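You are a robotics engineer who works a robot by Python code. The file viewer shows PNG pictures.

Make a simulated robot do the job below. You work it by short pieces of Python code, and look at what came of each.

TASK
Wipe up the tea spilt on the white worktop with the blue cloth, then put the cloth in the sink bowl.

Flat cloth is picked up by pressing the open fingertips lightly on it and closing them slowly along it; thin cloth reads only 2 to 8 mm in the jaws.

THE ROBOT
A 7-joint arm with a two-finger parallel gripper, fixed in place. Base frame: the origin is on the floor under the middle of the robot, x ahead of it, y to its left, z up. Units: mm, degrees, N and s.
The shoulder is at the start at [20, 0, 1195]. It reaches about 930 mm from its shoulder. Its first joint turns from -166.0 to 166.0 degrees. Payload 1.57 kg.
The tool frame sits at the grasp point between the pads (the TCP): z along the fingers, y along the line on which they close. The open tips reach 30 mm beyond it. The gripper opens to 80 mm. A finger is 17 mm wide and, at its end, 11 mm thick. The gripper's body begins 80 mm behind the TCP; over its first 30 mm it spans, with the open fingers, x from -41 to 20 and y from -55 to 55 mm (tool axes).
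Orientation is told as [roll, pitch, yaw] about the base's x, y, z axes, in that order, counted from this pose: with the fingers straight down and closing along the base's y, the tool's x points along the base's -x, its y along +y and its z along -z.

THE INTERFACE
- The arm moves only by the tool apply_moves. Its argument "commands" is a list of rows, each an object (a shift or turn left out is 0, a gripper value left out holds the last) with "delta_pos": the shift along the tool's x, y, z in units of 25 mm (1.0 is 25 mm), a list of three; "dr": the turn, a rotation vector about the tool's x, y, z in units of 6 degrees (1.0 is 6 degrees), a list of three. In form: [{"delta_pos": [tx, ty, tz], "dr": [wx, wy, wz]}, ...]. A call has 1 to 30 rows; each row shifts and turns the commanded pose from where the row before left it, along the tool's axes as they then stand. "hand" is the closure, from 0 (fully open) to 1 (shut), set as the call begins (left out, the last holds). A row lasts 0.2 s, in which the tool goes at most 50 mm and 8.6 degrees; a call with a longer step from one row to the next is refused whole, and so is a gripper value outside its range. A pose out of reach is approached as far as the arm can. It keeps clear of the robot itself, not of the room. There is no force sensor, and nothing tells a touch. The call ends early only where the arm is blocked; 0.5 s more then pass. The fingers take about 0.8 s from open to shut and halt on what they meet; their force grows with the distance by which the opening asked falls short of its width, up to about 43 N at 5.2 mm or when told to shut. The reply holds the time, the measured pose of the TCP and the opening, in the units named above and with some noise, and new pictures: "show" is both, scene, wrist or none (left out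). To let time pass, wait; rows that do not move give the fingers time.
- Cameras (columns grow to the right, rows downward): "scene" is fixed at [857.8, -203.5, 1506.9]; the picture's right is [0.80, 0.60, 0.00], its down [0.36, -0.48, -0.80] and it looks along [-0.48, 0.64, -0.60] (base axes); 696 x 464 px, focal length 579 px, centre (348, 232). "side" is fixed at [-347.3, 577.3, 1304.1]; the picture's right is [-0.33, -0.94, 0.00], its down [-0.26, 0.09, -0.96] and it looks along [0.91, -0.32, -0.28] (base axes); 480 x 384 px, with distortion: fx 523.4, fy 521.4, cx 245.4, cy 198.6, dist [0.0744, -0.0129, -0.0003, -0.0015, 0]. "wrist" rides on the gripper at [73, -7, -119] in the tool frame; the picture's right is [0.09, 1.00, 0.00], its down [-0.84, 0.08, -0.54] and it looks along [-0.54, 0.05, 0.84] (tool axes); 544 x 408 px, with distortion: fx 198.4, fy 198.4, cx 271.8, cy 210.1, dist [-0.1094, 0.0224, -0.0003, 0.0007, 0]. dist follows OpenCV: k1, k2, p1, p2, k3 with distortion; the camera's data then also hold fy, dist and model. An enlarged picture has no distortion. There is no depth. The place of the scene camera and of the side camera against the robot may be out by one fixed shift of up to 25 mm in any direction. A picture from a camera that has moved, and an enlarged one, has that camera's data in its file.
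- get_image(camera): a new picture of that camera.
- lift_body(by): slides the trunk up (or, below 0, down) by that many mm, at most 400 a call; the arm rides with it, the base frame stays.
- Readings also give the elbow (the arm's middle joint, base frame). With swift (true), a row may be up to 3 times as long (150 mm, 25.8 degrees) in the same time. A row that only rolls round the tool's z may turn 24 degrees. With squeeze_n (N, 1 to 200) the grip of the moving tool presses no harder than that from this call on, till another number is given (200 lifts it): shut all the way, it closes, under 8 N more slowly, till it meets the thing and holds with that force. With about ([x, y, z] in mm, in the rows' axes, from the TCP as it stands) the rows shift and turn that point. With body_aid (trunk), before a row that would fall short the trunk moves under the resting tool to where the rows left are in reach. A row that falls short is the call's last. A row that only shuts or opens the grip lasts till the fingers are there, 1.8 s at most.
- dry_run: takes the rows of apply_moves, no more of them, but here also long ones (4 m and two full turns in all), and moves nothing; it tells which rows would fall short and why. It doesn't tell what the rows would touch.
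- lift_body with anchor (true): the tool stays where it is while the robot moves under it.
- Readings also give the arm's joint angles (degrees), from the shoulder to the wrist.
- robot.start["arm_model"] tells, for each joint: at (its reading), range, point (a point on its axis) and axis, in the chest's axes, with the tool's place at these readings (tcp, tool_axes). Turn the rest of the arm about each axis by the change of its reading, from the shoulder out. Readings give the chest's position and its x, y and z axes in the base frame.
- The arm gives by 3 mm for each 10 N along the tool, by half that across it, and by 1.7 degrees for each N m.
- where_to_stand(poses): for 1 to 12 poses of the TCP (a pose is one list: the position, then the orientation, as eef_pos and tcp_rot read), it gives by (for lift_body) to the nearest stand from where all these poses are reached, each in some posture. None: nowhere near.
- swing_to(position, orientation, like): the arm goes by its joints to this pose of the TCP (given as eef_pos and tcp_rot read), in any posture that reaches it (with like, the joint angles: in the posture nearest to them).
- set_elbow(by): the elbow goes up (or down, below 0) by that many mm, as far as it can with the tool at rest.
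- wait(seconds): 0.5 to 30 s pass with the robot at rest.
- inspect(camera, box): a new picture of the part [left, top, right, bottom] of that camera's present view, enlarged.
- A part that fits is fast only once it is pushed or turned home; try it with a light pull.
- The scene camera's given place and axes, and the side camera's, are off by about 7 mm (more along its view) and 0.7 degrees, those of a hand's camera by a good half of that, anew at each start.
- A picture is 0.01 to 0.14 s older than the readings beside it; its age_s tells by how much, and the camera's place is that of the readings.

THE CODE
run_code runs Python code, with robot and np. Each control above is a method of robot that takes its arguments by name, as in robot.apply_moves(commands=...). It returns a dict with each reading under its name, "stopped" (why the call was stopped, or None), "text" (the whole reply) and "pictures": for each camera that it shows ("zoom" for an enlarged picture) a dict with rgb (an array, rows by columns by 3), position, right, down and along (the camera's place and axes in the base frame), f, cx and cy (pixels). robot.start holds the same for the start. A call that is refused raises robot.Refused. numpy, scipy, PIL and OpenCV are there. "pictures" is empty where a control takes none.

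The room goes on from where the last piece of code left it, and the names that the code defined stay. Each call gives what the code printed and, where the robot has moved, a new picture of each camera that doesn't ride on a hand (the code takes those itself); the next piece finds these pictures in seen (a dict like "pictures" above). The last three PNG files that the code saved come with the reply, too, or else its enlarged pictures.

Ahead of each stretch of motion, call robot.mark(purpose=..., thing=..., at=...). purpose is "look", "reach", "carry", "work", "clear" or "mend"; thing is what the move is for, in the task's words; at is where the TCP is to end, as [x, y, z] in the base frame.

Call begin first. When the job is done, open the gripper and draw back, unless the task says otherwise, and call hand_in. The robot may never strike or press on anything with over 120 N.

Request:
begin()

```text
The code runs in /workdir/runs/start0.
t: 0.0
eef_pos: [411.2, 123.2, 1189.6]
tcp_rot: [-0.1, 0.0, -0.1]
width: 80.1
joint angles: [-13.1, 9.7, 4.9, 108.5, -0.9, 61.9, 18.3]
elbow: [115.0, 24.0, 1544.4]
trunk travel left (down, up): [-375.0, 105.0]
chest position: [-0.8, 0.7, 1196.1]
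chest axes: [[1.0, 0.0, 0.0], [0.0, 1.0, 0.0], [0.0, 0.0, 1.0]]
at 0 s; pictures: scene, side
```

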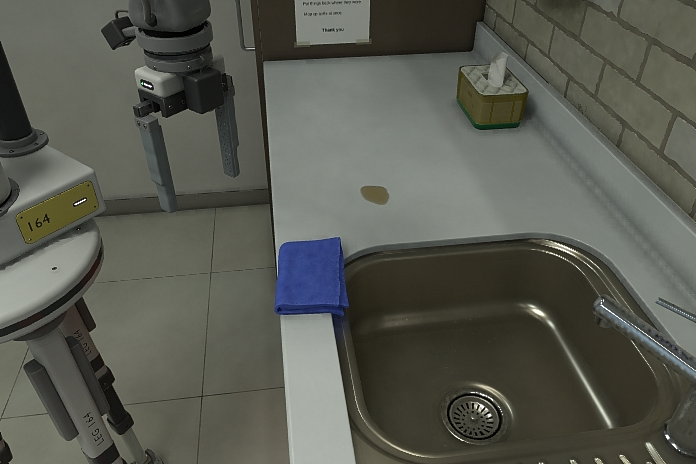

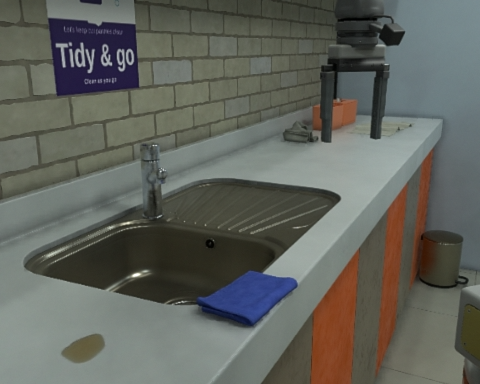

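```python
print(robot.start.keys())
for k,v in robot.start.items():
    if k not in('pictures',): print(k, v)
for c,p in robot.start['pictures'].items():
    print(c,{k:(v if k!='rgb' else v.shape) for k,v in p.items()})
z1=robot.inspect(camera='scene',box=[250,210,380,330])
z2=robot.inspect(camera='side',box=[180,250,310,345])
w=robot.get_image(camera='wrist')
from PIL import Image
Image.fromarray(z1['pictures']['zoom']['rgb']).save('z1.png')
Image.fromarray(z2['pictures']['zoom']['rgb']).save('z2.png')
Image.fromarray(w['pictures']['wrist']['rgb']).save('w.png')
for p in (z1['pictures']['zoom'],z2['pictures']['zoom'],w['pictures']['wrist']):
    print({k:(v if k!='rgb' else v.shape) for k,v in p.items()})
```

```text
dict_keys(['stopped', 'text', 't', 'eef_pos', 'tcp_rot', 'width', 'joint angles', 'elbow', 'trunk travel left (down, up)', 'chest position', 'chest axes', 'pictures', 'arm_model'])
stopped None
text t: 0.0
eef_pos: [411.2, 123.2, 1189.6]
tcp_rot: [-0.1, 0.0, -0.1]
width: 80.1
joint angles: [-13.1, 9.7, 4.9, 108.5, -0.9, 61.9, 18.3]
elbow: [115.0, 24.0, 1544.4]
trunk travel left (down, up): [-375.0, 105.0]
chest position: [-0.8, 0.7, 1196.1]
chest axes: [[1.0, 0.0, 0.0], [0.0, 1.0, 0.0], [0.0, 0.0, 1.0]]
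t 0.0
eef_pos [411.2, 123.2, 1189.6]
tcp_rot [-0.1, 0.0, -0.1]
width 80.1
joint angles [-13.1, 9.7, 4.9, 108.5, -0.9, 61.9, 18.3]
elbow [115.0, 24.0, 1544.4]
trunk travel left (down, up) [-375.0, 105.0]
chest position [-0.8, 0.7, 1196.1]
chest axes [[1.0, 0.0, 0.0], [0.0, 1.0, 0.0], [0.0, 0.0, 1.0]]
arm_model {'at': [-13.12, 9.71, 4.86, 108.47, -0.93, 61.86, 18.35], 'range': [[-164.0, 164.0], [-84.0, 118.0], [-147.0, 147.0], [2.0, 147.0], [-164.0, 164.0], [-115.0, 115.0], [-172.0, 172.0]], 'point': [[20.0, 0.0, -140.0], [20.0, 0.0, 0.0], [37.7, 4.1, 106.5], [111.2, 24.2, 349.1], [217.7, 59.0, 327.9], [411.2, 123.2, 218.9], [411.2, 123.2, 148.9]], 'axis': [[0.0, 0.0, -1.0], [-0.2269, 0.9739, 0.0], [0.1642, 0.0383, 0.9857], [-0.3075, 0.9514, 0.0143], [0.8369, 0.2776, -0.4717], [-0.3148, 0.9492, 0.0], [0.0, 0.0, -1.0]], 'slides': [False, False, False, False, False, False, False], 'tcp': [411.2, 123.2, -6.1], 'tool_axes': [[-1.0, 0.0, 0.0], [0.0, 1.0, 0.0], [0.0, 0.0, -1.0]]}
scene {'position': array([ 857.8, -203.5, 1506.9]), 'right': array([0.8031, 0.5958, 0.    ]), 'down': array([ 0.3573, -0.4816, -0.8002]), 'along': array([-0.4768,  0.6427, -0.5997]), 'f': 578.7, 'cx': 348.0, 'cy': 232.0, 'age_s': 0.067, 'rgb': (464, 696, 3)}
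wrist {'position': array([ 338.6,  116. , 1307.2]), 'right': array([-0.0932,  0.9956,  0.0013]), 'down': array([0.8362, 0.0776, 0.5429]), 'along': array([ 0.5404,  0.0517, -0.8398]), 'f': 198.4, 'cx': 271.8, 'cy': 210.1, 'fy': 198.4, 'dist': array([-0.1094,  0.0224, -0.0003,  0.0007,  0.    ]), 'model': 'radial', 'age_s': 0.026, 'rgb': (408, 544, 3)}
side {'position': array([-347.3,  577.3, 1304.1]), 'right': array([-0.3291, -0.9443,  0.    ]), 'down': array([-0.263 ,  0.0917, -0.9604]), 'along': array([ 0.9069, -0.3161, -0.2786]), 'f': 523.4, 'cx': 245.4, 'cy': 198.6, 'fy': 521.4, 'dist': array([ 0.0744, -0.0129, -0.0003, -0.0015,  0.    ]), 'model': 'radial', 'age_s': 0.049, 'rgb': (384, 480, 3)}
{'position': array([ 857.8, -203.5, 1506.9]), 'right': array([0.8031, 0.5958, 0.    ]), 'down': array([ 0.3573, -0.4816, -0.8002]), 'along': array([-0.4768,  0.6427, -0.5997]), 'f': 2237.5, 'cx': 475.6, 'cy': 85.1, 'age_s': 0.067, 'rgb': (464, 696, 3)}
{'position': array([-347.3,  577.3, 1304.1]), 'right': array([-0.3291, -0.9443,  0.    ]), 'down': array([-0.263 ,  0.0917, -0.9604]), 'along': array([ 0.9069, -0.3161, -0.2786]), 'f': 1936.0, 'cx': 241.1, 'cy': -173.6, 'age_s': 0.049, 'rgb': (384, 480, 3)}
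{'position': array([ 338.6,  116. , 1307.2]), 'right': array([-0.0932,  0.9956,  0.0013]), 'down': array([0.8362, 0.0776, 0.5429]), 'along': array([ 0.5404,  0.0517, -0.8398]), 'f': 198.4, 'cx': 271.8, 'cy': 210.1, 'fy': 198.4, 'dist': array([-0.1094,  0.0224, -0.0003,  0.0007,  0.    ]), 'model': 'radial', 'age_s': 0.026, 'rgb': (408, 544, 3)}
at 0 s; pictures: z1.png, z2.png, w.png
```

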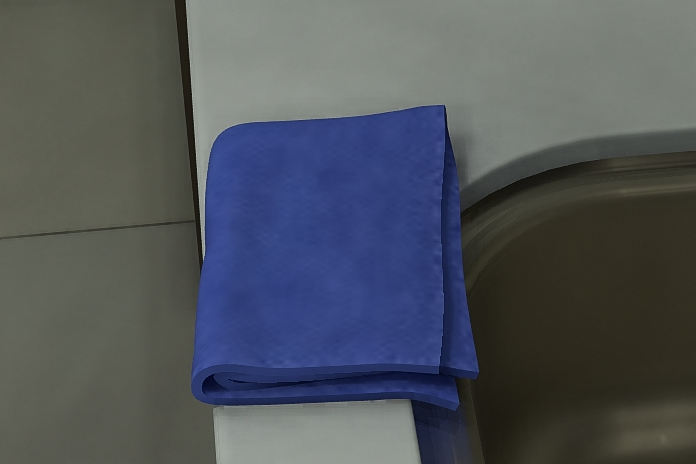

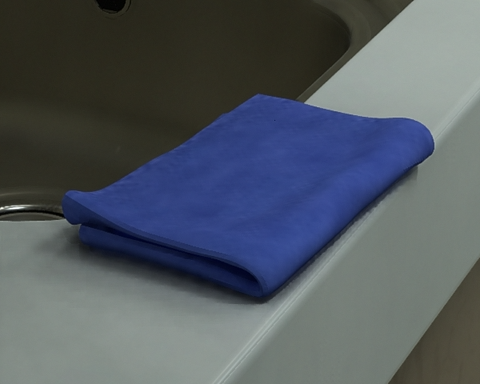

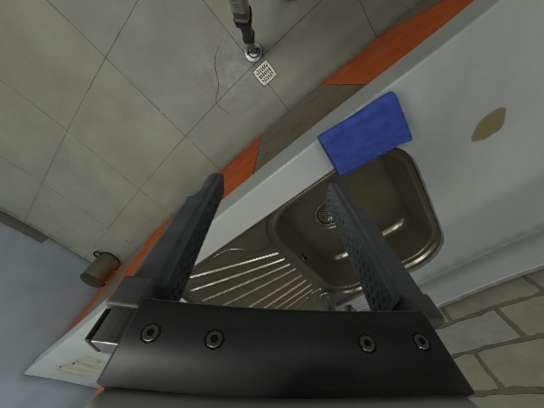

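```python
import cv2
from scipy.spatial.transform import Rotation as Rot
def Rc(p): return np.array([p['right'],p['down'],p['along']]).T
def Kc(p): return np.array([[p['f'],0,p['cx']],[0,p.get('fy',p['f']),p['cy']],[0,0,1.]])
def ray(p,u,v):
    d=p.get('dist',None)
    if d is not None:
        xy=cv2.undistortPointsIter(np.array([[[u,v]]],float),Kc(p),np.array(d,float),None,None,(3,100,1e-9))[0,0]
    else: xy=[(u-p['cx'])/p['f'],(v-p['cy'])/p.get('fy',p['f'])]
    r=Rc(p)@np.array([xy[0],xy[1],1.]); return np.array(p['position'],float), r/np.linalg.norm(r)
def onz(p,u,v,z):
    o,r=ray(p,u,v); return o+r*(z-o[2])/r[2]
def tri(*obs):
    A=np.zeros((3,3));b=np.zeros(3);rs=[ray(*o) for o in obs]
    for o,r in rs:
        M=np.eye(3)-np.outer(r,r);A+=M;b+=M@o
    X=np.linalg.solve(A,b)
    return X.round(1),[round(float(np.linalg.norm(np.cross(X-o,r))),1) for o,r in rs]
def proj(p,X):
    X=np.atleast_2d(np.array(X,float)); c=(X-np.array(p['position']))@Rc(p)
    d=p.get('dist',None)
    return cv2.projectPoints(c,np.zeros(3),np.zeros(3),Kc(p),np.array(d,float) if d is not None else None)[0][:,0]
S0=robot.start['pictures']['scene'];D0=robot.start['pictures']['side'];W0=w['pictures']['wrist']
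Z1=z1['pictures']['zoom'];Z2=z2['pictures']['zoom']
def zoom(cam,box,name):
    p=robot.inspect(camera=cam,box=box)['pictures']['zoom']; Image.fromarray(p['rgb']).save(name); return p
Z3=zoom('wrist',[300,70,440,190],'z3.png')
Z4=zoom('scene',[330,160,420,230],'z4.png')
Z5=zoom('side',[40,310,130,380],'z5.png')
print('tea',tri((S0,375,195),(D0,84,348),(W0,489,124)))
print({k:(v if k!='rgb' else v.shape) for k,v in Z3.items()})
```

```text
tea (array([343.1, 576.4, 897.9]), [1.2, 1.7, 2.3])
{'position': array([ 338.6,  116. , 1307.2]), 'right': array([-0.0932,  0.9956,  0.0013]), 'down': array([0.8362, 0.0776, 0.5429]), 'along': array([ 0.5404,  0.0517, -0.8398]), 'f': 589.5, 'cx': -51.7, 'cy': 469.3, 'age_s': 0.026, 'rgb': (410, 544, 3)}
at 0 s; pictures: z3.png, z4.png, z5.png
```

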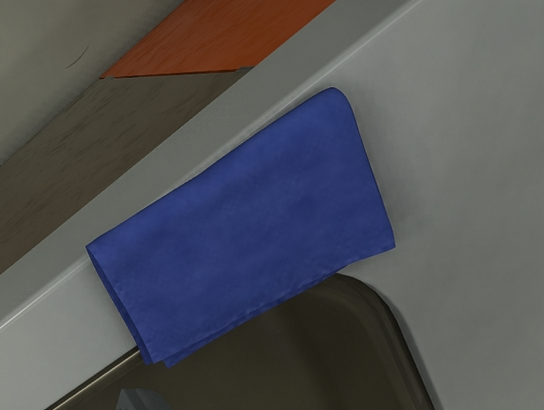

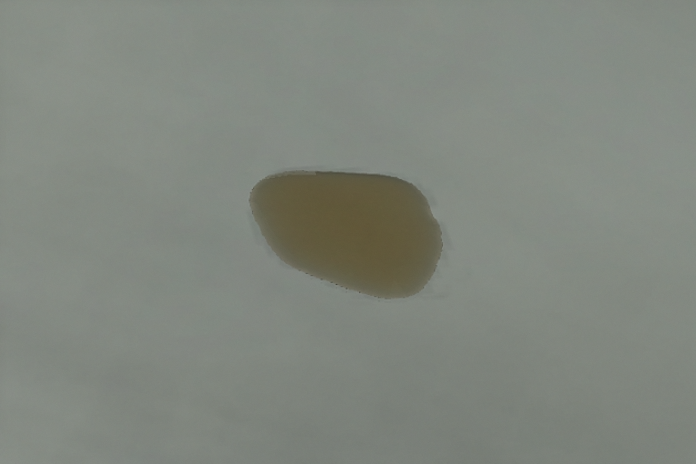

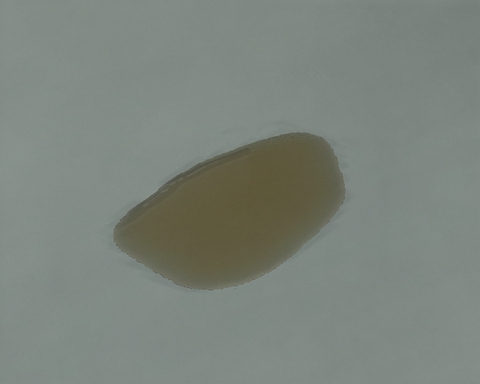

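```python
print('far-right',tri((Z1,444,105),(Z2,67,192),(Z3,395,246)), tri((Z1,444,105),(Z2,67,192)))
print('near-right top',tri((Z1,440,366),(Z2,259,95),(Z3,152,362)),tri((Z1,440,366),(Z2,259,95)))
print('far-left',tri((Z1,226,128),(Z2,262,278),(Z3,335,90)))
print('near-left',tri((Z1,200,372),(Z2,420,122),(Z3,87,246)))
def blob(p):
    a=p['rgb'].astype(float); m=((a[...,0]-a[...,2])>25).astype(np.uint8)
    cs,_=cv2.findContours(m,cv2.RETR_EXTERNAL,cv2.CHAIN_APPROX_NONE); c=max(cs,key=cv2.contourArea); M=cv2.moments(c)
    return c[:,0],(M['m10']/M['m00'],M['m01']/M['m00'])
Z6=zoom('wrist',[455,95,525,155],'z6.png')
bs=[(p,)+blob(p)[1] for p in (Z4,Z5,Z6)]
print('tea',tri(*bs),tri(*bs[:2]),tri(bs[0],bs[2]),tri(bs[1],bs[2]))
for p in (Z4,Z5,Z6):
    c=blob(p)[0]; P=np.array([onz(p,u,v,899) for u,v in c[::5]]); print(P.mean(0),P.min(0),P.max(0))
print('edge scene',[onz(S0,u,v,900).round() for u,v in [(265,62),(274,235),(281,320),(290,460)]])
print('sink rim',[onz(S0,u,v,900).round() for u,v in [(345,262),(380,248),(540,234),(590,250),(690,390),(335,320),(353,440)]])
print('drain',tri((S0,474,416),(W0,325,214)))
print('tap tip', tri((S0,603,308),(D0,150,150)))
```

```text
far-right (array([392.8, 400.6, 923. ]), [1.6, 2.8, 2.2]) (array([390.7, 400.9, 922.6]), [1.8, 1.8])
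near-right top (array([484.5, 278.2, 913.1]), [3.9, 3.6, 4.1]) (array([479.8, 281.2, 912.3]), [1.5, 1.5])
far-left (array([317.7, 338.7, 910.2]), [5.9, 3.1, 3.6])
near-left (array([414.9, 218.5, 916.7]), [3.7, 3.7, 6.5])
tea (array([344. , 576.7, 898.9]), [0.5, 3.4, 3.3]) (array([343.7, 575.7, 897.5]), [1.8, 1.8]) (array([344.7, 577.8, 900. ]), [1.7, 1.7]) (array([343.5, 576.4, 899.3]), [3.4, 3.4])
[343.94822746 576.33098445 899.        ] [312.67196357 553.68086612 899.        ] [374.67835518 603.41440011 899.        ]
[339.25356599 574.3584356  899.        ] [309.90622437 551.81521979 899.        ] [369.17686358 599.26430199 899.        ]
[345.13910647 579.99400189 899.        ] [314.06735518 557.36398216 899.        ] [376.70389463 608.2805463  899.        ]
edge scene [array([-302.,  959.,  900.]), array([277., 363., 900.]), array([424., 218., 900.]), array([582.,  57., 900.])]
sink rim [array([420., 378., 900.]), array([445., 443., 900.]), array([647., 641., 900.]), array([732., 649., 900.]), array([929., 437., 900.]), array([487., 264., 900.]), array([624., 121., 900.])]
drain (array([692.3, 332.9, 760.3]), [4.2, 4.2])
tap tip (array([ 814.3,  377.5, 1058.6]), [30.1, 30.1])
at 0 s; pictures: z6.png
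```

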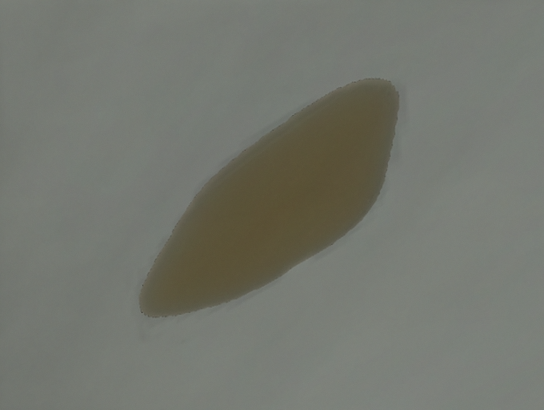

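```python
def topview(p,z,x0=200,x1=950,y0=100,y1=750,s=1.0):
    xs=np.arange(x0,x1,1/s);ys=np.arange(y1,y0,-1/s)
    X,Y=np.meshgrid(xs,ys);P=np.stack([X.ravel(),Y.ravel(),np.full(X.size,z)],1)
    uv=proj(p,P).reshape(X.shape+(2,)).astype(np.float32)
    im=cv2.remap(np.ascontiguousarray(p['rgb']),uv[...,0],uv[...,1],cv2.INTER_LINEAR)
    st=100 if s<1.5 else 50
    for x in range(int(np.ceil(x0/st)*st),x1,st):
        cv2.line(im,(int((x-x0)*s),0),(int((x-x0)*s),im.shape[0]),(255,255,0),1);cv2.putText(im,str(x),(int((x-x0)*s)+2,12),0,.4,(255,0,0),1)
    for y in range(int(np.ceil(y0/st)*st),y1,st):
        cv2.line(im,(0,int((y1-y)*s)),(im.shape[1],int((y1-y)*s)),(255,255,0),1);cv2.putText(im,str(y),(2,int((y1-y)*s)-2),0,.4,(255,0,0),1)
    return im
Image.fromarray(topview(S0,900)).save('t1.png')
Image.fromarray(np.hstack([topview(Z1,915,290,520,190,430,2),topview(Z3,915,290,520,190,430,2)])).save('t2.png')
Z7=zoom('side',[100,130,220,230],'z7.png')
print(robot.where_to_stand(poses=[[402,310,935,0,0,38],[344,577,935,0,0,38],[300,620,935,0,0,38],[620,400,830,0,0,38]]))
```

```text
{'stopped': None, 'text': 'by: None', 'by': None, 'pictures': {}}
at 0 s; pictures: scene, side, t1.png, t2.png, z7.png
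```

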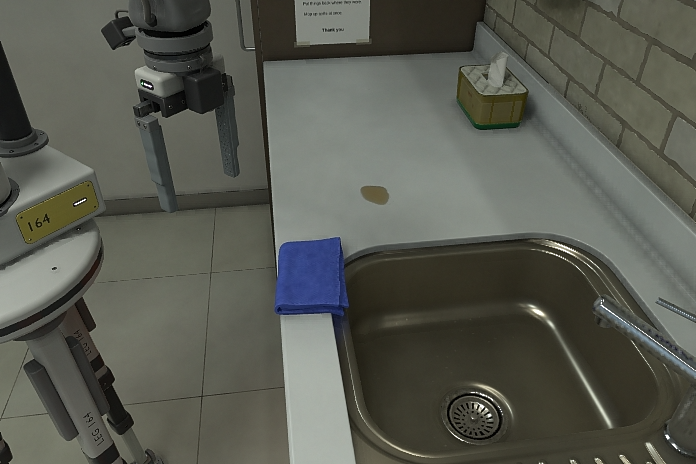

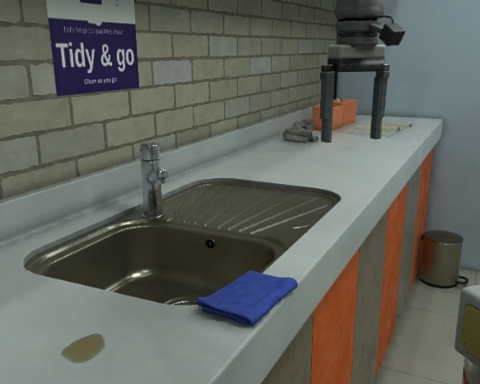

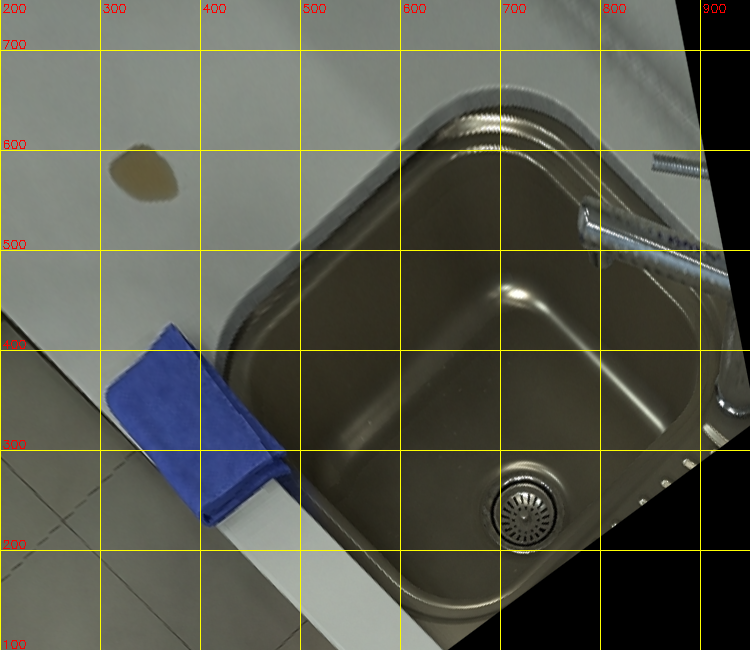

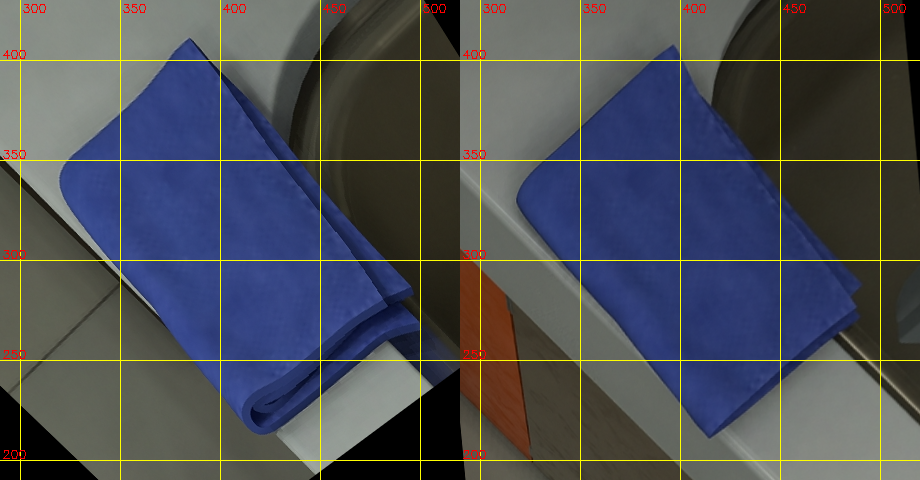

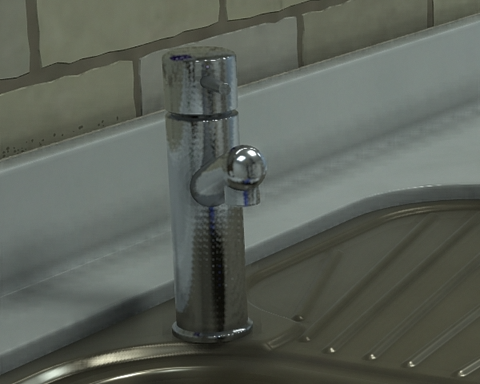

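```python
for p in [[402,310,935,0,0,38],[344,577,935,0,0,38],[344,600,935,0,0,38],[344,620,935,0,0,38],[344,640,935,0,0,38],[300,620,935,0,0,38],[620,400,830,0,0,38],[580,340,850,0,0,38],[560,330,850,0,0,38]]:
    print(p,robot.where_to_stand(poses=[p])['text'])
AM=robot.start['arm_model']
pts=np.array(AM['point']);ax=np.array(AM['axis']);ax/=np.linalg.norm(ax,axis=1)[:,None]
print([np.linalg.norm(pts[i+1]-pts[i]).round(1) for i in range(6)], np.linalg.norm(pts[3]-pts[1]),np.linalg.norm(pts[5]-pts[3]))
def fk(q,chest=np.array([0,0,1196.])):
    R=np.eye(3);t=np.zeros(3)
    for i in range(7):
        Ri=Rot.from_rotvec(ax[i]*np.radians(q[i]-AM['at'][i])).as_matrix()
        t=t+R@(pts[i]-Ri@pts[i]);R=R@Ri
    return R@np.array(AM['tcp'])+t+chest, R@np.array(AM['tool_axes']).T
for e in [108,60,40,30,20,10,2]:
    q=np.array(AM['at']);q[3]=e;p,R=fk(q);print(e,np.linalg.norm(p-225*R[:,2]-[20,0,1196]))
print('spout',tri((S0,603,305),(Z7,245,165)), 'tap base',tri((S0,688,440),(Z7,212,330)))
```

```text
[402, 310, 935, 0, 0, 38] by: 0.0
[344, 577, 935, 0, 0, 38] by: 0.0
[344, 600, 935, 0, 0, 38] by: None
[344, 620, 935, 0, 0, 38] by: None
[344, 640, 935, 0, 0, 38] by: None
[300, 620, 935, 0, 0, 38] by: None
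[620, 400, 830, 0, 0, 38] by: None
[580, 340, 850, 0, 0, 38] by: -100.0
[560, 330, 850, 0, 0, 38] by: -100.0
[np.float64(140.0), np.float64(108.0), np.float64(254.3), np.float64(114.0), np.float64(231.2), np.float64(70.0)] 361.62672744143237 341.6914397523005
108 467.05964803549233
60 640.4816504988476
40 681.1970226942555
30 693.8534136282927
20 701.2336494747422
10 703.2814212387285
2 701.0683944128152
spout (array([ 804.9,  375. , 1028.6]), [1.4, 1.4]) tap base (array([945.8, 377. , 882. ]), [2.5, 2.5])
at 0 s; pictures: scene, side
```

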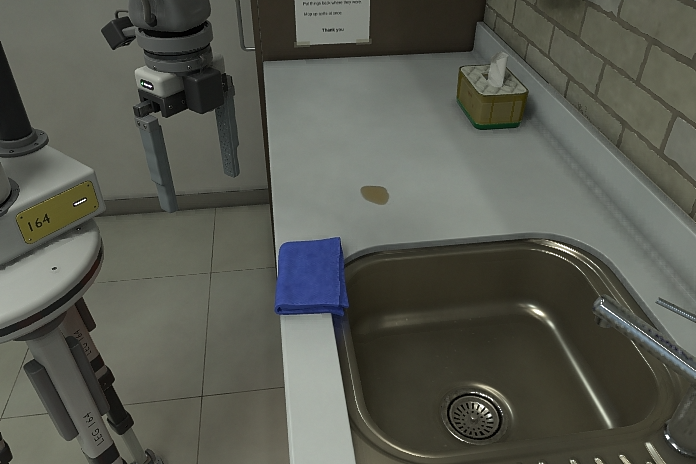

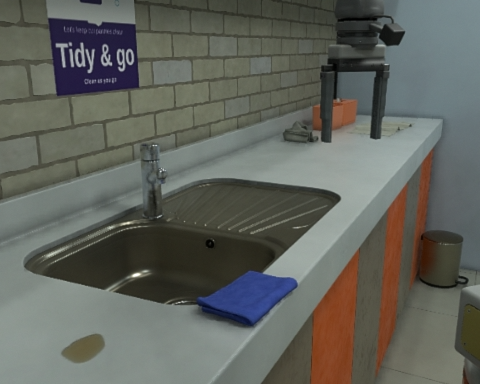

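```python
R_ref=np.diag([-1.,1.,-1.])
def rpy2R(r): return Rot.from_euler('xyz',r,degrees=True).as_matrix()@R_ref
def R2rpy(R): return Rot.from_matrix(R@R_ref.T).as_euler('xyz',degrees=True)
cmd={'p':np.array(robot.start['eef_pos'],float),'R':rpy2R(robot.start['tcp_rot'])}
from scipy.interpolate import PchipInterpolator, CubicSpline
def rows_from(poses,p=None,R=None):
    p=cmd['p'] if p is None else p; R=cmd['R'] if R is None else R; rows=[]
    for pn,Rn in poses:
        rows.append({'delta_pos':(R.T@(pn-p)/25).tolist(),'dr':(Rot.from_matrix(R.T@Rn).as_rotvec(degrees=True)/6).tolist()}); p,R=pn,Rn
    return rows
def path(wps,v=40,w=7,ease=True):
    # wps: list of (pos, rpy); smooth path from the commanded pose; v mm/row, w deg/row at the peak
    P=[cmd['p']]+[np.array(a,float) for a,_ in wps]
    RV=[np.zeros(3)]+[Rot.from_matrix(cmd['R'].T@rpy2R(b)).as_rotvec(degrees=True) for _,b in wps]
    X=np.hstack([P,RV]); d=[max(np.linalg.norm(X[i+1,:3]-X[i,:3])/v,np.linalg.norm(X[i+1,3:]-X[i,3:])/w,1e-3) for i in range(len(wps))]
    s=np.r_[0,np.cumsum(d)]; f=PchipInterpolator(s,X) if len(wps)>1 else (lambda u: X[0]+np.outer(u/s[-1],X[1]-X[0]))
    n=max(1,int(np.ceil(s[-1]+(2 if ease and s[-1]>1 else 0))))
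    wt=np.ones(n)
    if ease and n>=5: wt[0]=wt[-1]=.3;wt[1]=wt[-2]=.7
    elif ease and n>=3: wt[0]=wt[-1]=.5
    u=np.cumsum(wt)/wt.sum()*s[-1]
    return [(x[:3],cmd['R']@Rot.from_rotvec(x[3:],degrees=True).as_matrix()) for x in f(u)]
def run(poses,**kw):
    global last
    r=robot.apply_moves(commands=rows_from(poses),**kw); cmd['p'],cmd['R']=poses[-1]; last=r
    print('t',r['t'],'pos',r['eef_pos'],'rot',r['tcp_rot'],'w',r['width'],'err',(np.array(r['eef_pos'])-cmd['p']).round(1),'stopped',r['stopped'],'q',r['joint angles'],'chest',r['chest position'])
    return r
def dry(poses): return robot.dry_run(commands=rows_from(poses))['text']
ps=path([([400,308,985],[0,0,38])],v=40)
print(len(ps),dry(ps))
robot.mark(purpose='reach',thing='blue cloth',at=[400,308,940])
r=run(ps,hand=0,show='wrist')
W1=r['pictures']['wrist'];Image.fromarray(W1['rgb']).resize((1088,816),Image.LANCZOS).save('w.png')
```

```text
9 every row is in reach
t 3.0 pos [399.7, 309.3, 984.9] rot [-0.1, -0.1, 37.8] w 80.1 err [-0.3  1.3 -0.1] stopped None q [-29.5, 39.1, 12.7, 103.1, -13.1, 38.9, 11.8] chest [-0.8, 0.7, 1196.1]
at 3 s; pictures: scene, side, w.png
```

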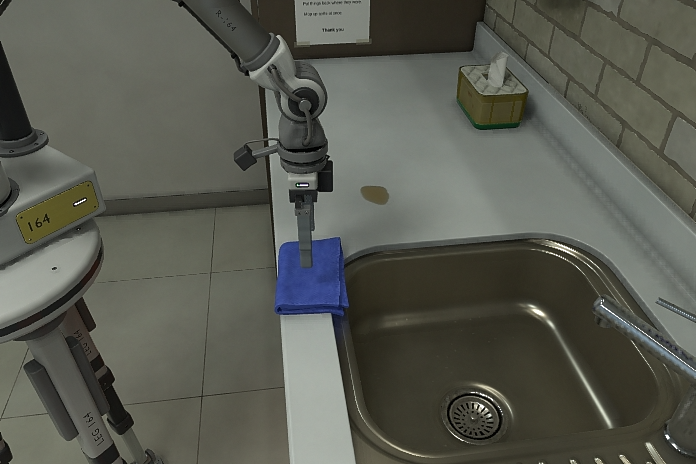

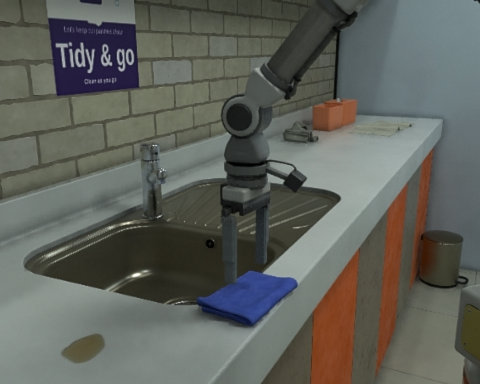

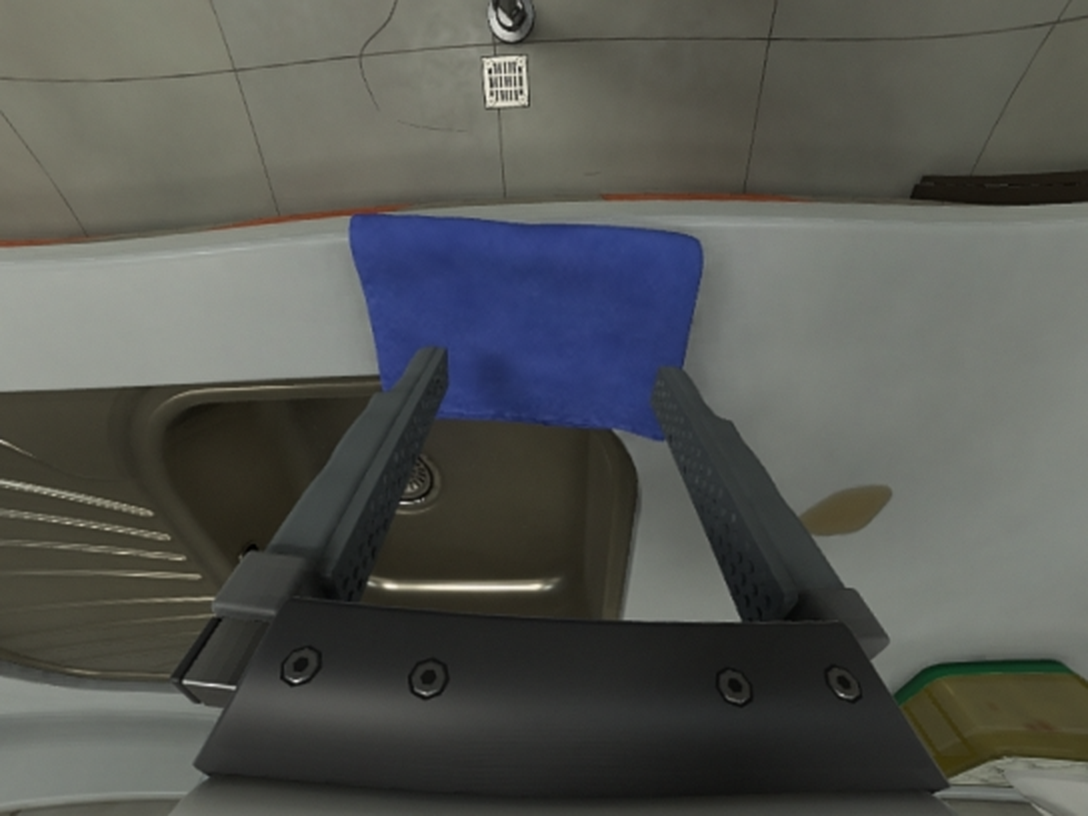

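```python
Z8=zoom('wrist',[160,90,370,240],'z8.png')
im=topview(W1,915,290,520,190,430,3)
def tips(p,R,w): return [p+R@np.array([sx*8.5,sy*(w/2+dy),30]) for sy in(-1,1) for sx,dy in((-1,0),(1,0),(1,11),(-1,11))]
for X in tips(cmd['p'],cmd['R'],80): cv2.circle(im,(int((X[0]-290)*3),int((430-X[1])*3)),3,(255,0,0),-1)
Image.fromarray(im).save('t2.png')
Z9=zoom('side',[180,230,320,340],'z9.png')
print(proj(Z9,tips(np.array(last['eef_pos']),cmd['R'],80)).round())
print(proj(Z8,tips(np.array(last['eef_pos']),cmd['R'],80)).round())
print('far right',tri((W1,333,220),(Z3,395,246)),'near left',tri((W1,176,108),(Z3,87,246)))
print('tea',tri((W1,423,255),bs[0],bs[1]))
```

```text
[[268. 103.]
 [297. 111.]
 [308. 103.]
 [279.  96.]
 [177. 160.]
 [208. 168.]
 [195. 177.]
 [164. 168.]]
[[180. 278.]
 [178. 232.]
 [144. 229.]
 [148. 275.]
 [406. 296.]
 [417. 252.]
 [449. 255.]
 [436. 298.]]
far right (array([394.1, 395. , 929.4]), [1.6, 1.6]) near left (array([412.3, 209.5, 926.5]), [0.2, 0.2])
tea (array([344.2, 575.9, 898.3]), [1.7, 0.9, 2.6])
at 3 s; pictures: z8.png, t2.png, z9.png
```

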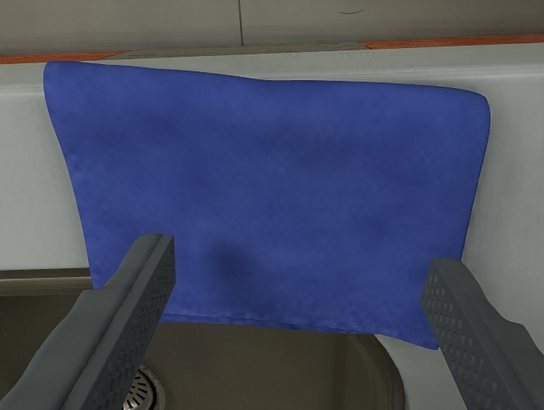

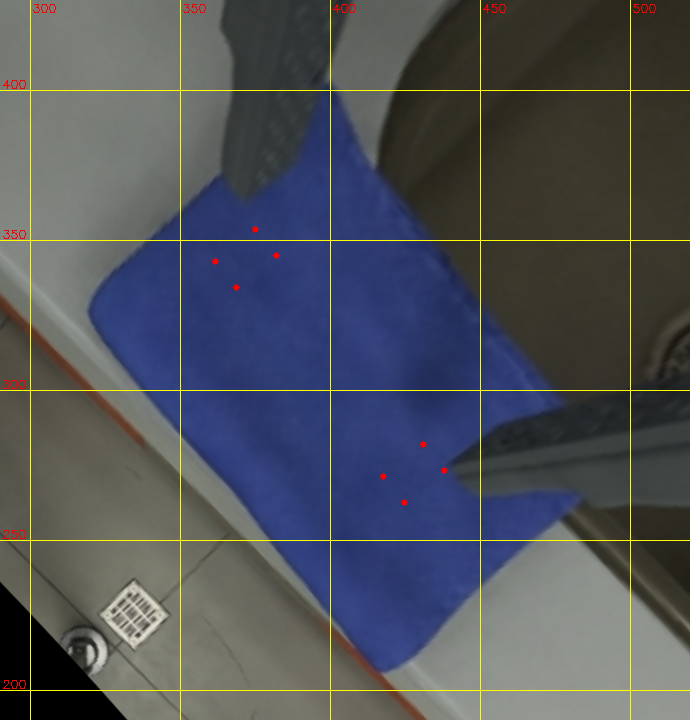

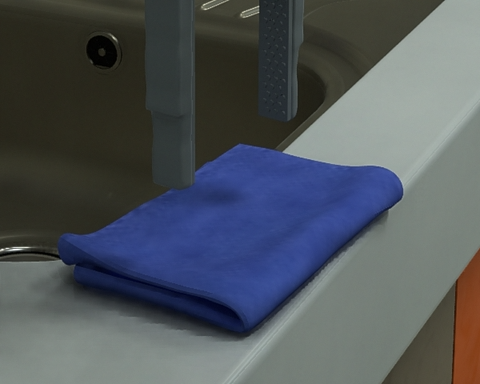

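```python
r=run(path([([402,303.5,944],[0,0,38])],v=12),show='wrist')
W2=r['pictures']['wrist']
Z9=zoom('side',[180,230,320,340],'z9.png');Z10=zoom('scene',[250,220,380,330],'z10.png');Z8=zoom('wrist',[140,80,410,280],'z8.png')
print(proj(Z9,tips(np.array(last['eef_pos']),cmd['R'],80)).round())
print(proj(Z10,tips(np.array(last['eef_pos']),cmd['R'],80)).round())
```

```text
t 5.3 pos [401.5, 304.2, 943.2] rot [-0.1, -0.1, 37.8] w 80.1 err [-0.5  0.7 -0.8] stopped None q [-29.9, 43.9, 11.3, 103.2, -14.3, 34.0, 12.2] chest [-0.8, 0.7, 1196.1]
[[275. 177.]
 [304. 185.]
 [315. 177.]
 [286. 169.]
 [187. 238.]
 [218. 247.]
 [205. 257.]
 [174. 248.]]
[[334. 308.]
 [286. 308.]
 [285. 330.]
 [333. 329.]
 [339. 164.]
 [295. 165.]
 [296. 147.]
 [340. 146.]]
at 5 s; pictures: scene, side, z9.png, z10.png, z8.png
```

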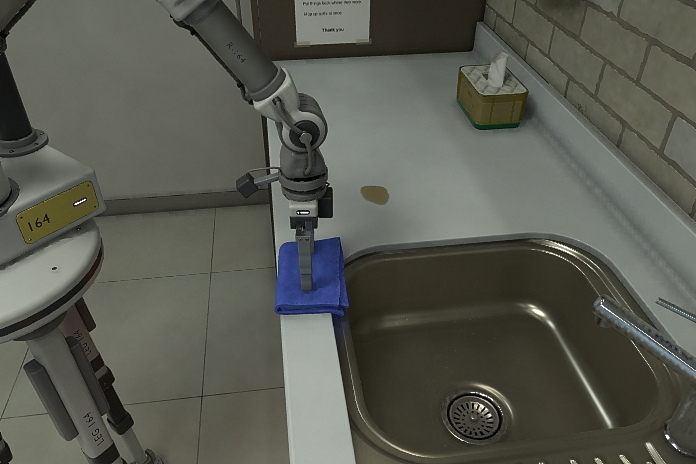

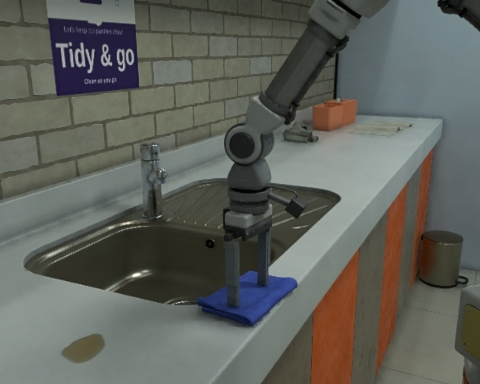

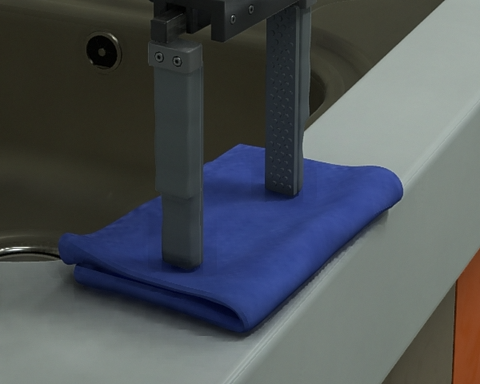

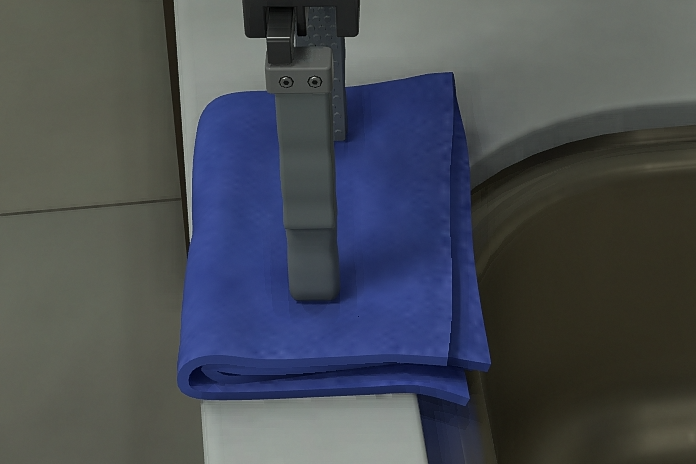

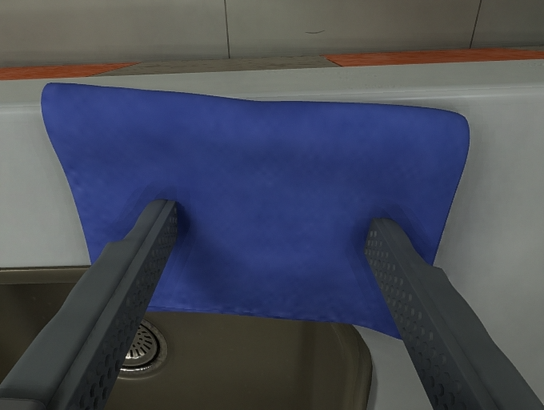

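```python
for z in (940,937,934):
    r=run(path([([402,303.5,z],[0,0,38])],v=4))
    if r['eef_pos'][2]-z>0.6: break
Z9=zoom('side',[180,230,320,340],'z9.png');Z10=zoom('scene',[250,220,380,330],'z10.png');Z8=zoom('wrist',[140,80,410,280],'z8.png')
```

```text
t 5.8 pos [401.7, 302.8, 939.7] rot [-0.1, -0.2, 37.8] w 80.1 err [-0.3 -0.7 -0.3] stopped None q [-30.0, 44.2, 11.1, 103.4, -14.4, 33.5, 12.3] chest [-0.8, 0.7, 1196.2]
t 6.2 pos [402.7, 304.3, 939.3] rot [0.0, -0.2, 37.8] w 80.0 err [0.7 0.8 2.3] stopped None q [-30.1, 44.5, 11.1, 103.2, -14.4, 33.4, 12.3] chest [-1.0, 0.5, 1196.2]
at 6 s; pictures: scene, side, z9.png, z10.png, z8.png
```

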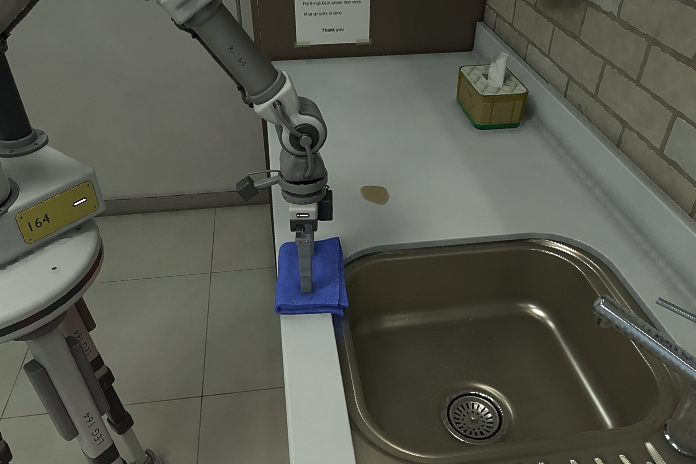

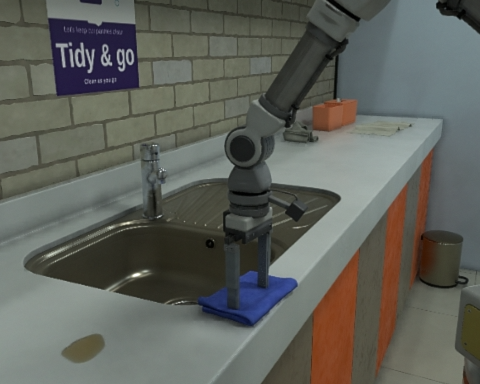

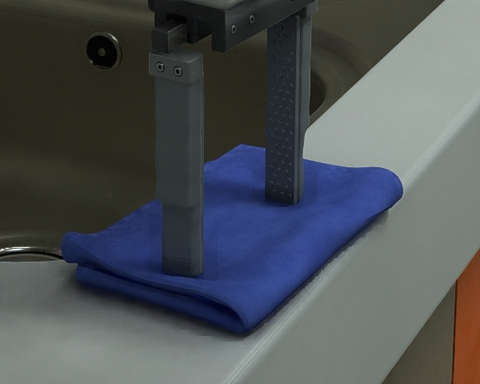

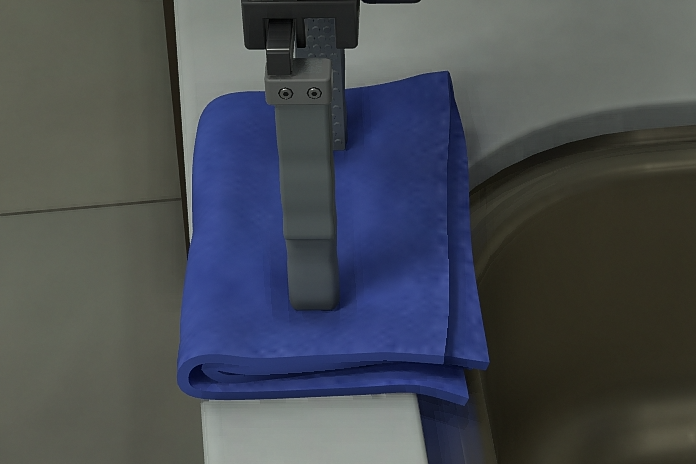

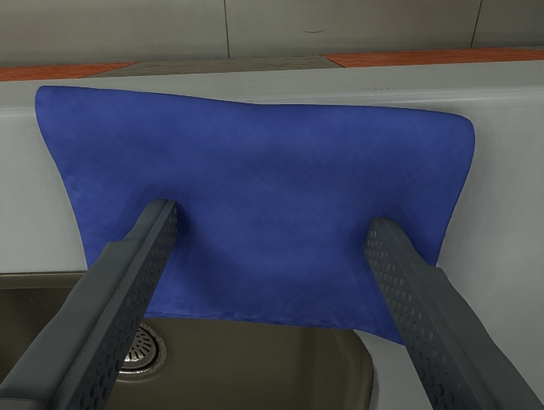

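```python
print(w.keys())
def restpose(n=6):
    A=[]
    for i in range(n):
        p=robot.get_image(camera='wrist')
        if 'eef_pos' in p: A.append(p['eef_pos'])
        else:
            q=p['pictures']['wrist']; A.append(np.array(q['position'])-cmd['R']@np.array([73,-7,-119]))
    return np.array(A)
A=restpose();print(A, A.mean(0)-cmd['p'])
```

```text
dict_keys(['stopped', 'text', 'taken', 'pictures'])
[[401.81515469 302.95936297 937.7       ]
 [401.81515469 302.95936297 937.7       ]
 [401.81515469 302.95936297 937.7       ]
 [401.81515469 302.95936297 937.7       ]
 [401.81515469 302.95936297 937.7       ]
 [401.81515469 302.95936297 937.7       ]] [-0.18484531 -0.54063703  0.7       ]
at 6 s; pictures: none, as the robot has not moved
```

```python
hold=lambda n=1:[(cmd['p'].copy(),cmd['R'].copy())]*n
for h in (0.1,0.2,0.3,0.4,0.5,0.6,0.7,0.8,1.0):
    r=run(hold(),hand=h)
Z9=zoom('side',[180,230,320,340],'z9.png');Z10=zoom('scene',[250,220,380,330],'z10.png');Z8=zoom('wrist',[140,80,410,280],'z8.png')
```

```text
t 7.9 pos [402.2, 304.4, 939.1] rot [0.0, -0.3, 38.3] w 71.8 err [0.2 0.9 2.1] stopped None q [-29.9, 44.5, 11.3, 103.2, -14.4, 33.5, 11.9] chest [-1.1, 0.5, 1196.1]
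t 8.5 pos [402.4, 304.6, 939.3] rot [0.0, 0.1, 38.1] w 62.0 err [0.4 1.1 2.3] stopped None q [-29.8, 44.6, 11.4, 102.9, -14.3, 34.0, 11.8] chest [-1.1, 0.5, 1196.1]
t 9.2 pos [402.4, 304.8, 939.4] rot [0.0, -0.1, 38.2] w 55.7 err [0.4 1.3 2.4] stopped None q [-29.8, 44.6, 11.4, 103.0, -14.4, 33.8, 11.8] chest [-1.0, 0.5, 1196.1]
t 10.0 pos [401.1, 303.8, 939.2] rot [-0.1, -0.3, 38.2] w 47.3 err [-0.9  0.3  2.2] stopped None q [-29.9, 44.4, 11.3, 103.3, -14.4, 33.4, 11.9] chest [-1.0, 0.5, 1196.1]
t 11.0 pos [401.6, 303.4, 939.3] rot [0.1, 0.0, 38.2] w 39.6 err [-0.4 -0.1  2.3] stopped None q [-29.7, 44.6, 11.4, 103.0, -14.4, 33.8, 11.7] chest [-1.0, 0.6, 1196.1]
t 11.6 pos [402.5, 303.5, 939.2] rot [0.1, -0.1, 38.2] w 30.2 err [0.5 0.  2.2] stopped None q [-29.8, 44.6, 11.4, 103.0, -14.4, 33.7, 11.7] chest [-1.1, 0.5, 1196.1]
t 12.4 pos [402.1, 303.4, 939.3] rot [0.0, -0.4, 38.4] w 24.4 err [ 0.1 -0.1  2.3] stopped None q [-29.8, 44.5, 11.4, 103.3, -14.4, 33.4, 11.8] chest [-1.1, 0.5, 1196.1]
t 13.0 pos [402.3, 303.4, 939.5] rot [-0.1, -0.4, 38.4] w 15.3 err [ 0.3 -0.1  2.5] stopped None q [-29.8, 44.5, 11.4, 103.3, -14.4, 33.4, 11.7] chest [-1.1, 0.4, 1196.1]
t 13.9 pos [402.2, 303.3, 939.5] rot [0.1, -0.4, 38.4] w 13.1 err [ 0.2 -0.2  2.5] stopped None q [-29.7, 44.5, 11.5, 103.3, -14.3, 33.4, 11.6] chest [-1.0, 0.5, 1196.1]
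at 14 s; pictures: scene, side, z9.png, z10.png, z8.png
```

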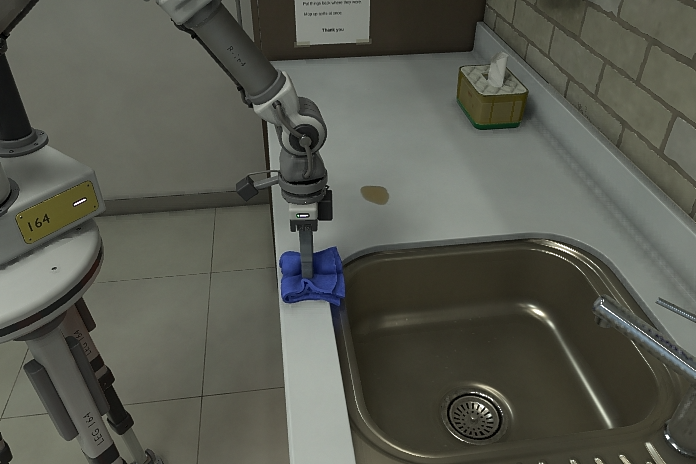

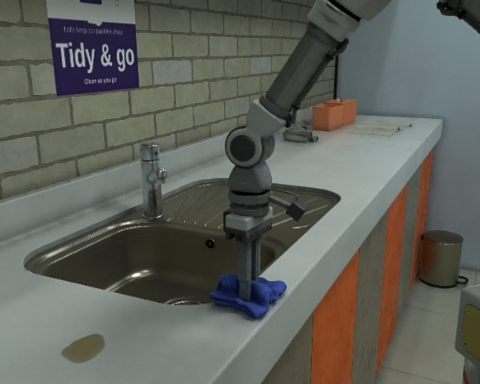

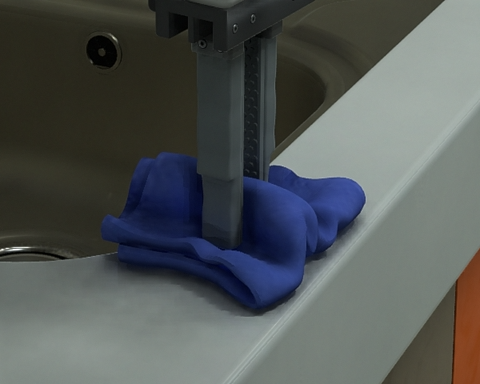

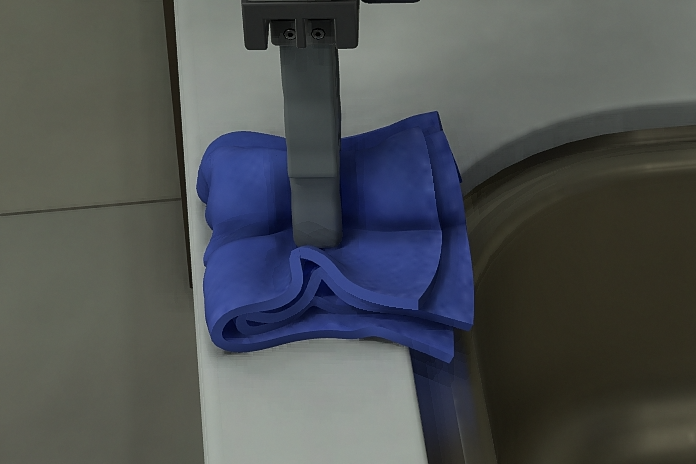

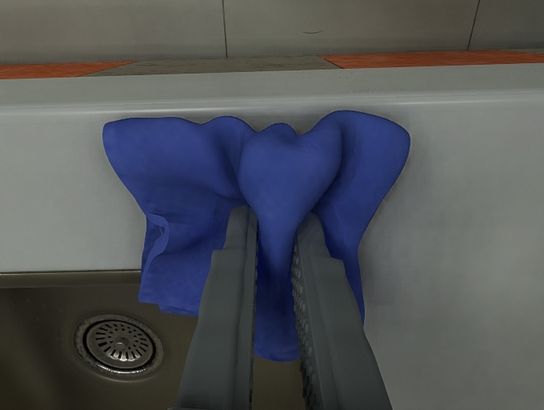

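```python
tea=np.array([344.,576.5]); u=np.array([-1,1])/np.sqrt(2); n=np.array([1,1])/np.sqrt(2)
ORI=[0,-8,45]
def at(s,o,z): # s along the counter from the tea's middle, o toward the wall; fingertips at that place
    xy=tea+s*u+(o-4)*n; return [xy[0],xy[1],z]
ps=path([([402,310,975],[0,0,38]),([403,400,1000],[0,-4,41]),(at(-88,0,978),ORI)],v=30)
print(len(ps),dry(ps+[(np.array(at(-88,0,937)),rpy2R(ORI)),(np.array(at(90,0,937)),rpy2R(ORI)),(np.array(at(90,25,937)),rpy2R(ORI))]))
robot.mark(purpose='carry',thing='blue cloth',at=at(-88,0,938))
r=run(ps,show='wrist')
W3=r['pictures']['wrist']
Z9=zoom('side',[40,240,220,384],'z9.png');Z10=zoom('scene',[310,150,460,270],'z10.png');Image.fromarray(W3['rgb']).resize((1088,816),Image.LANCZOS).save('w.png')
```

```text
11 every row is in reach
t 16.6 pos [402.9, 510.6, 978.3] rot [0.1, -7.9, 44.6] w 12.9 err [-0.5 -0.8  0.3] stopped None q [-46.4, 55.4, 12.5, 71.6, -15.7, 46.6, 18.4] chest [-0.8, 0.7, 1196.1]
at 17 s; pictures: scene, side, z9.png, z10.png, w.png
```

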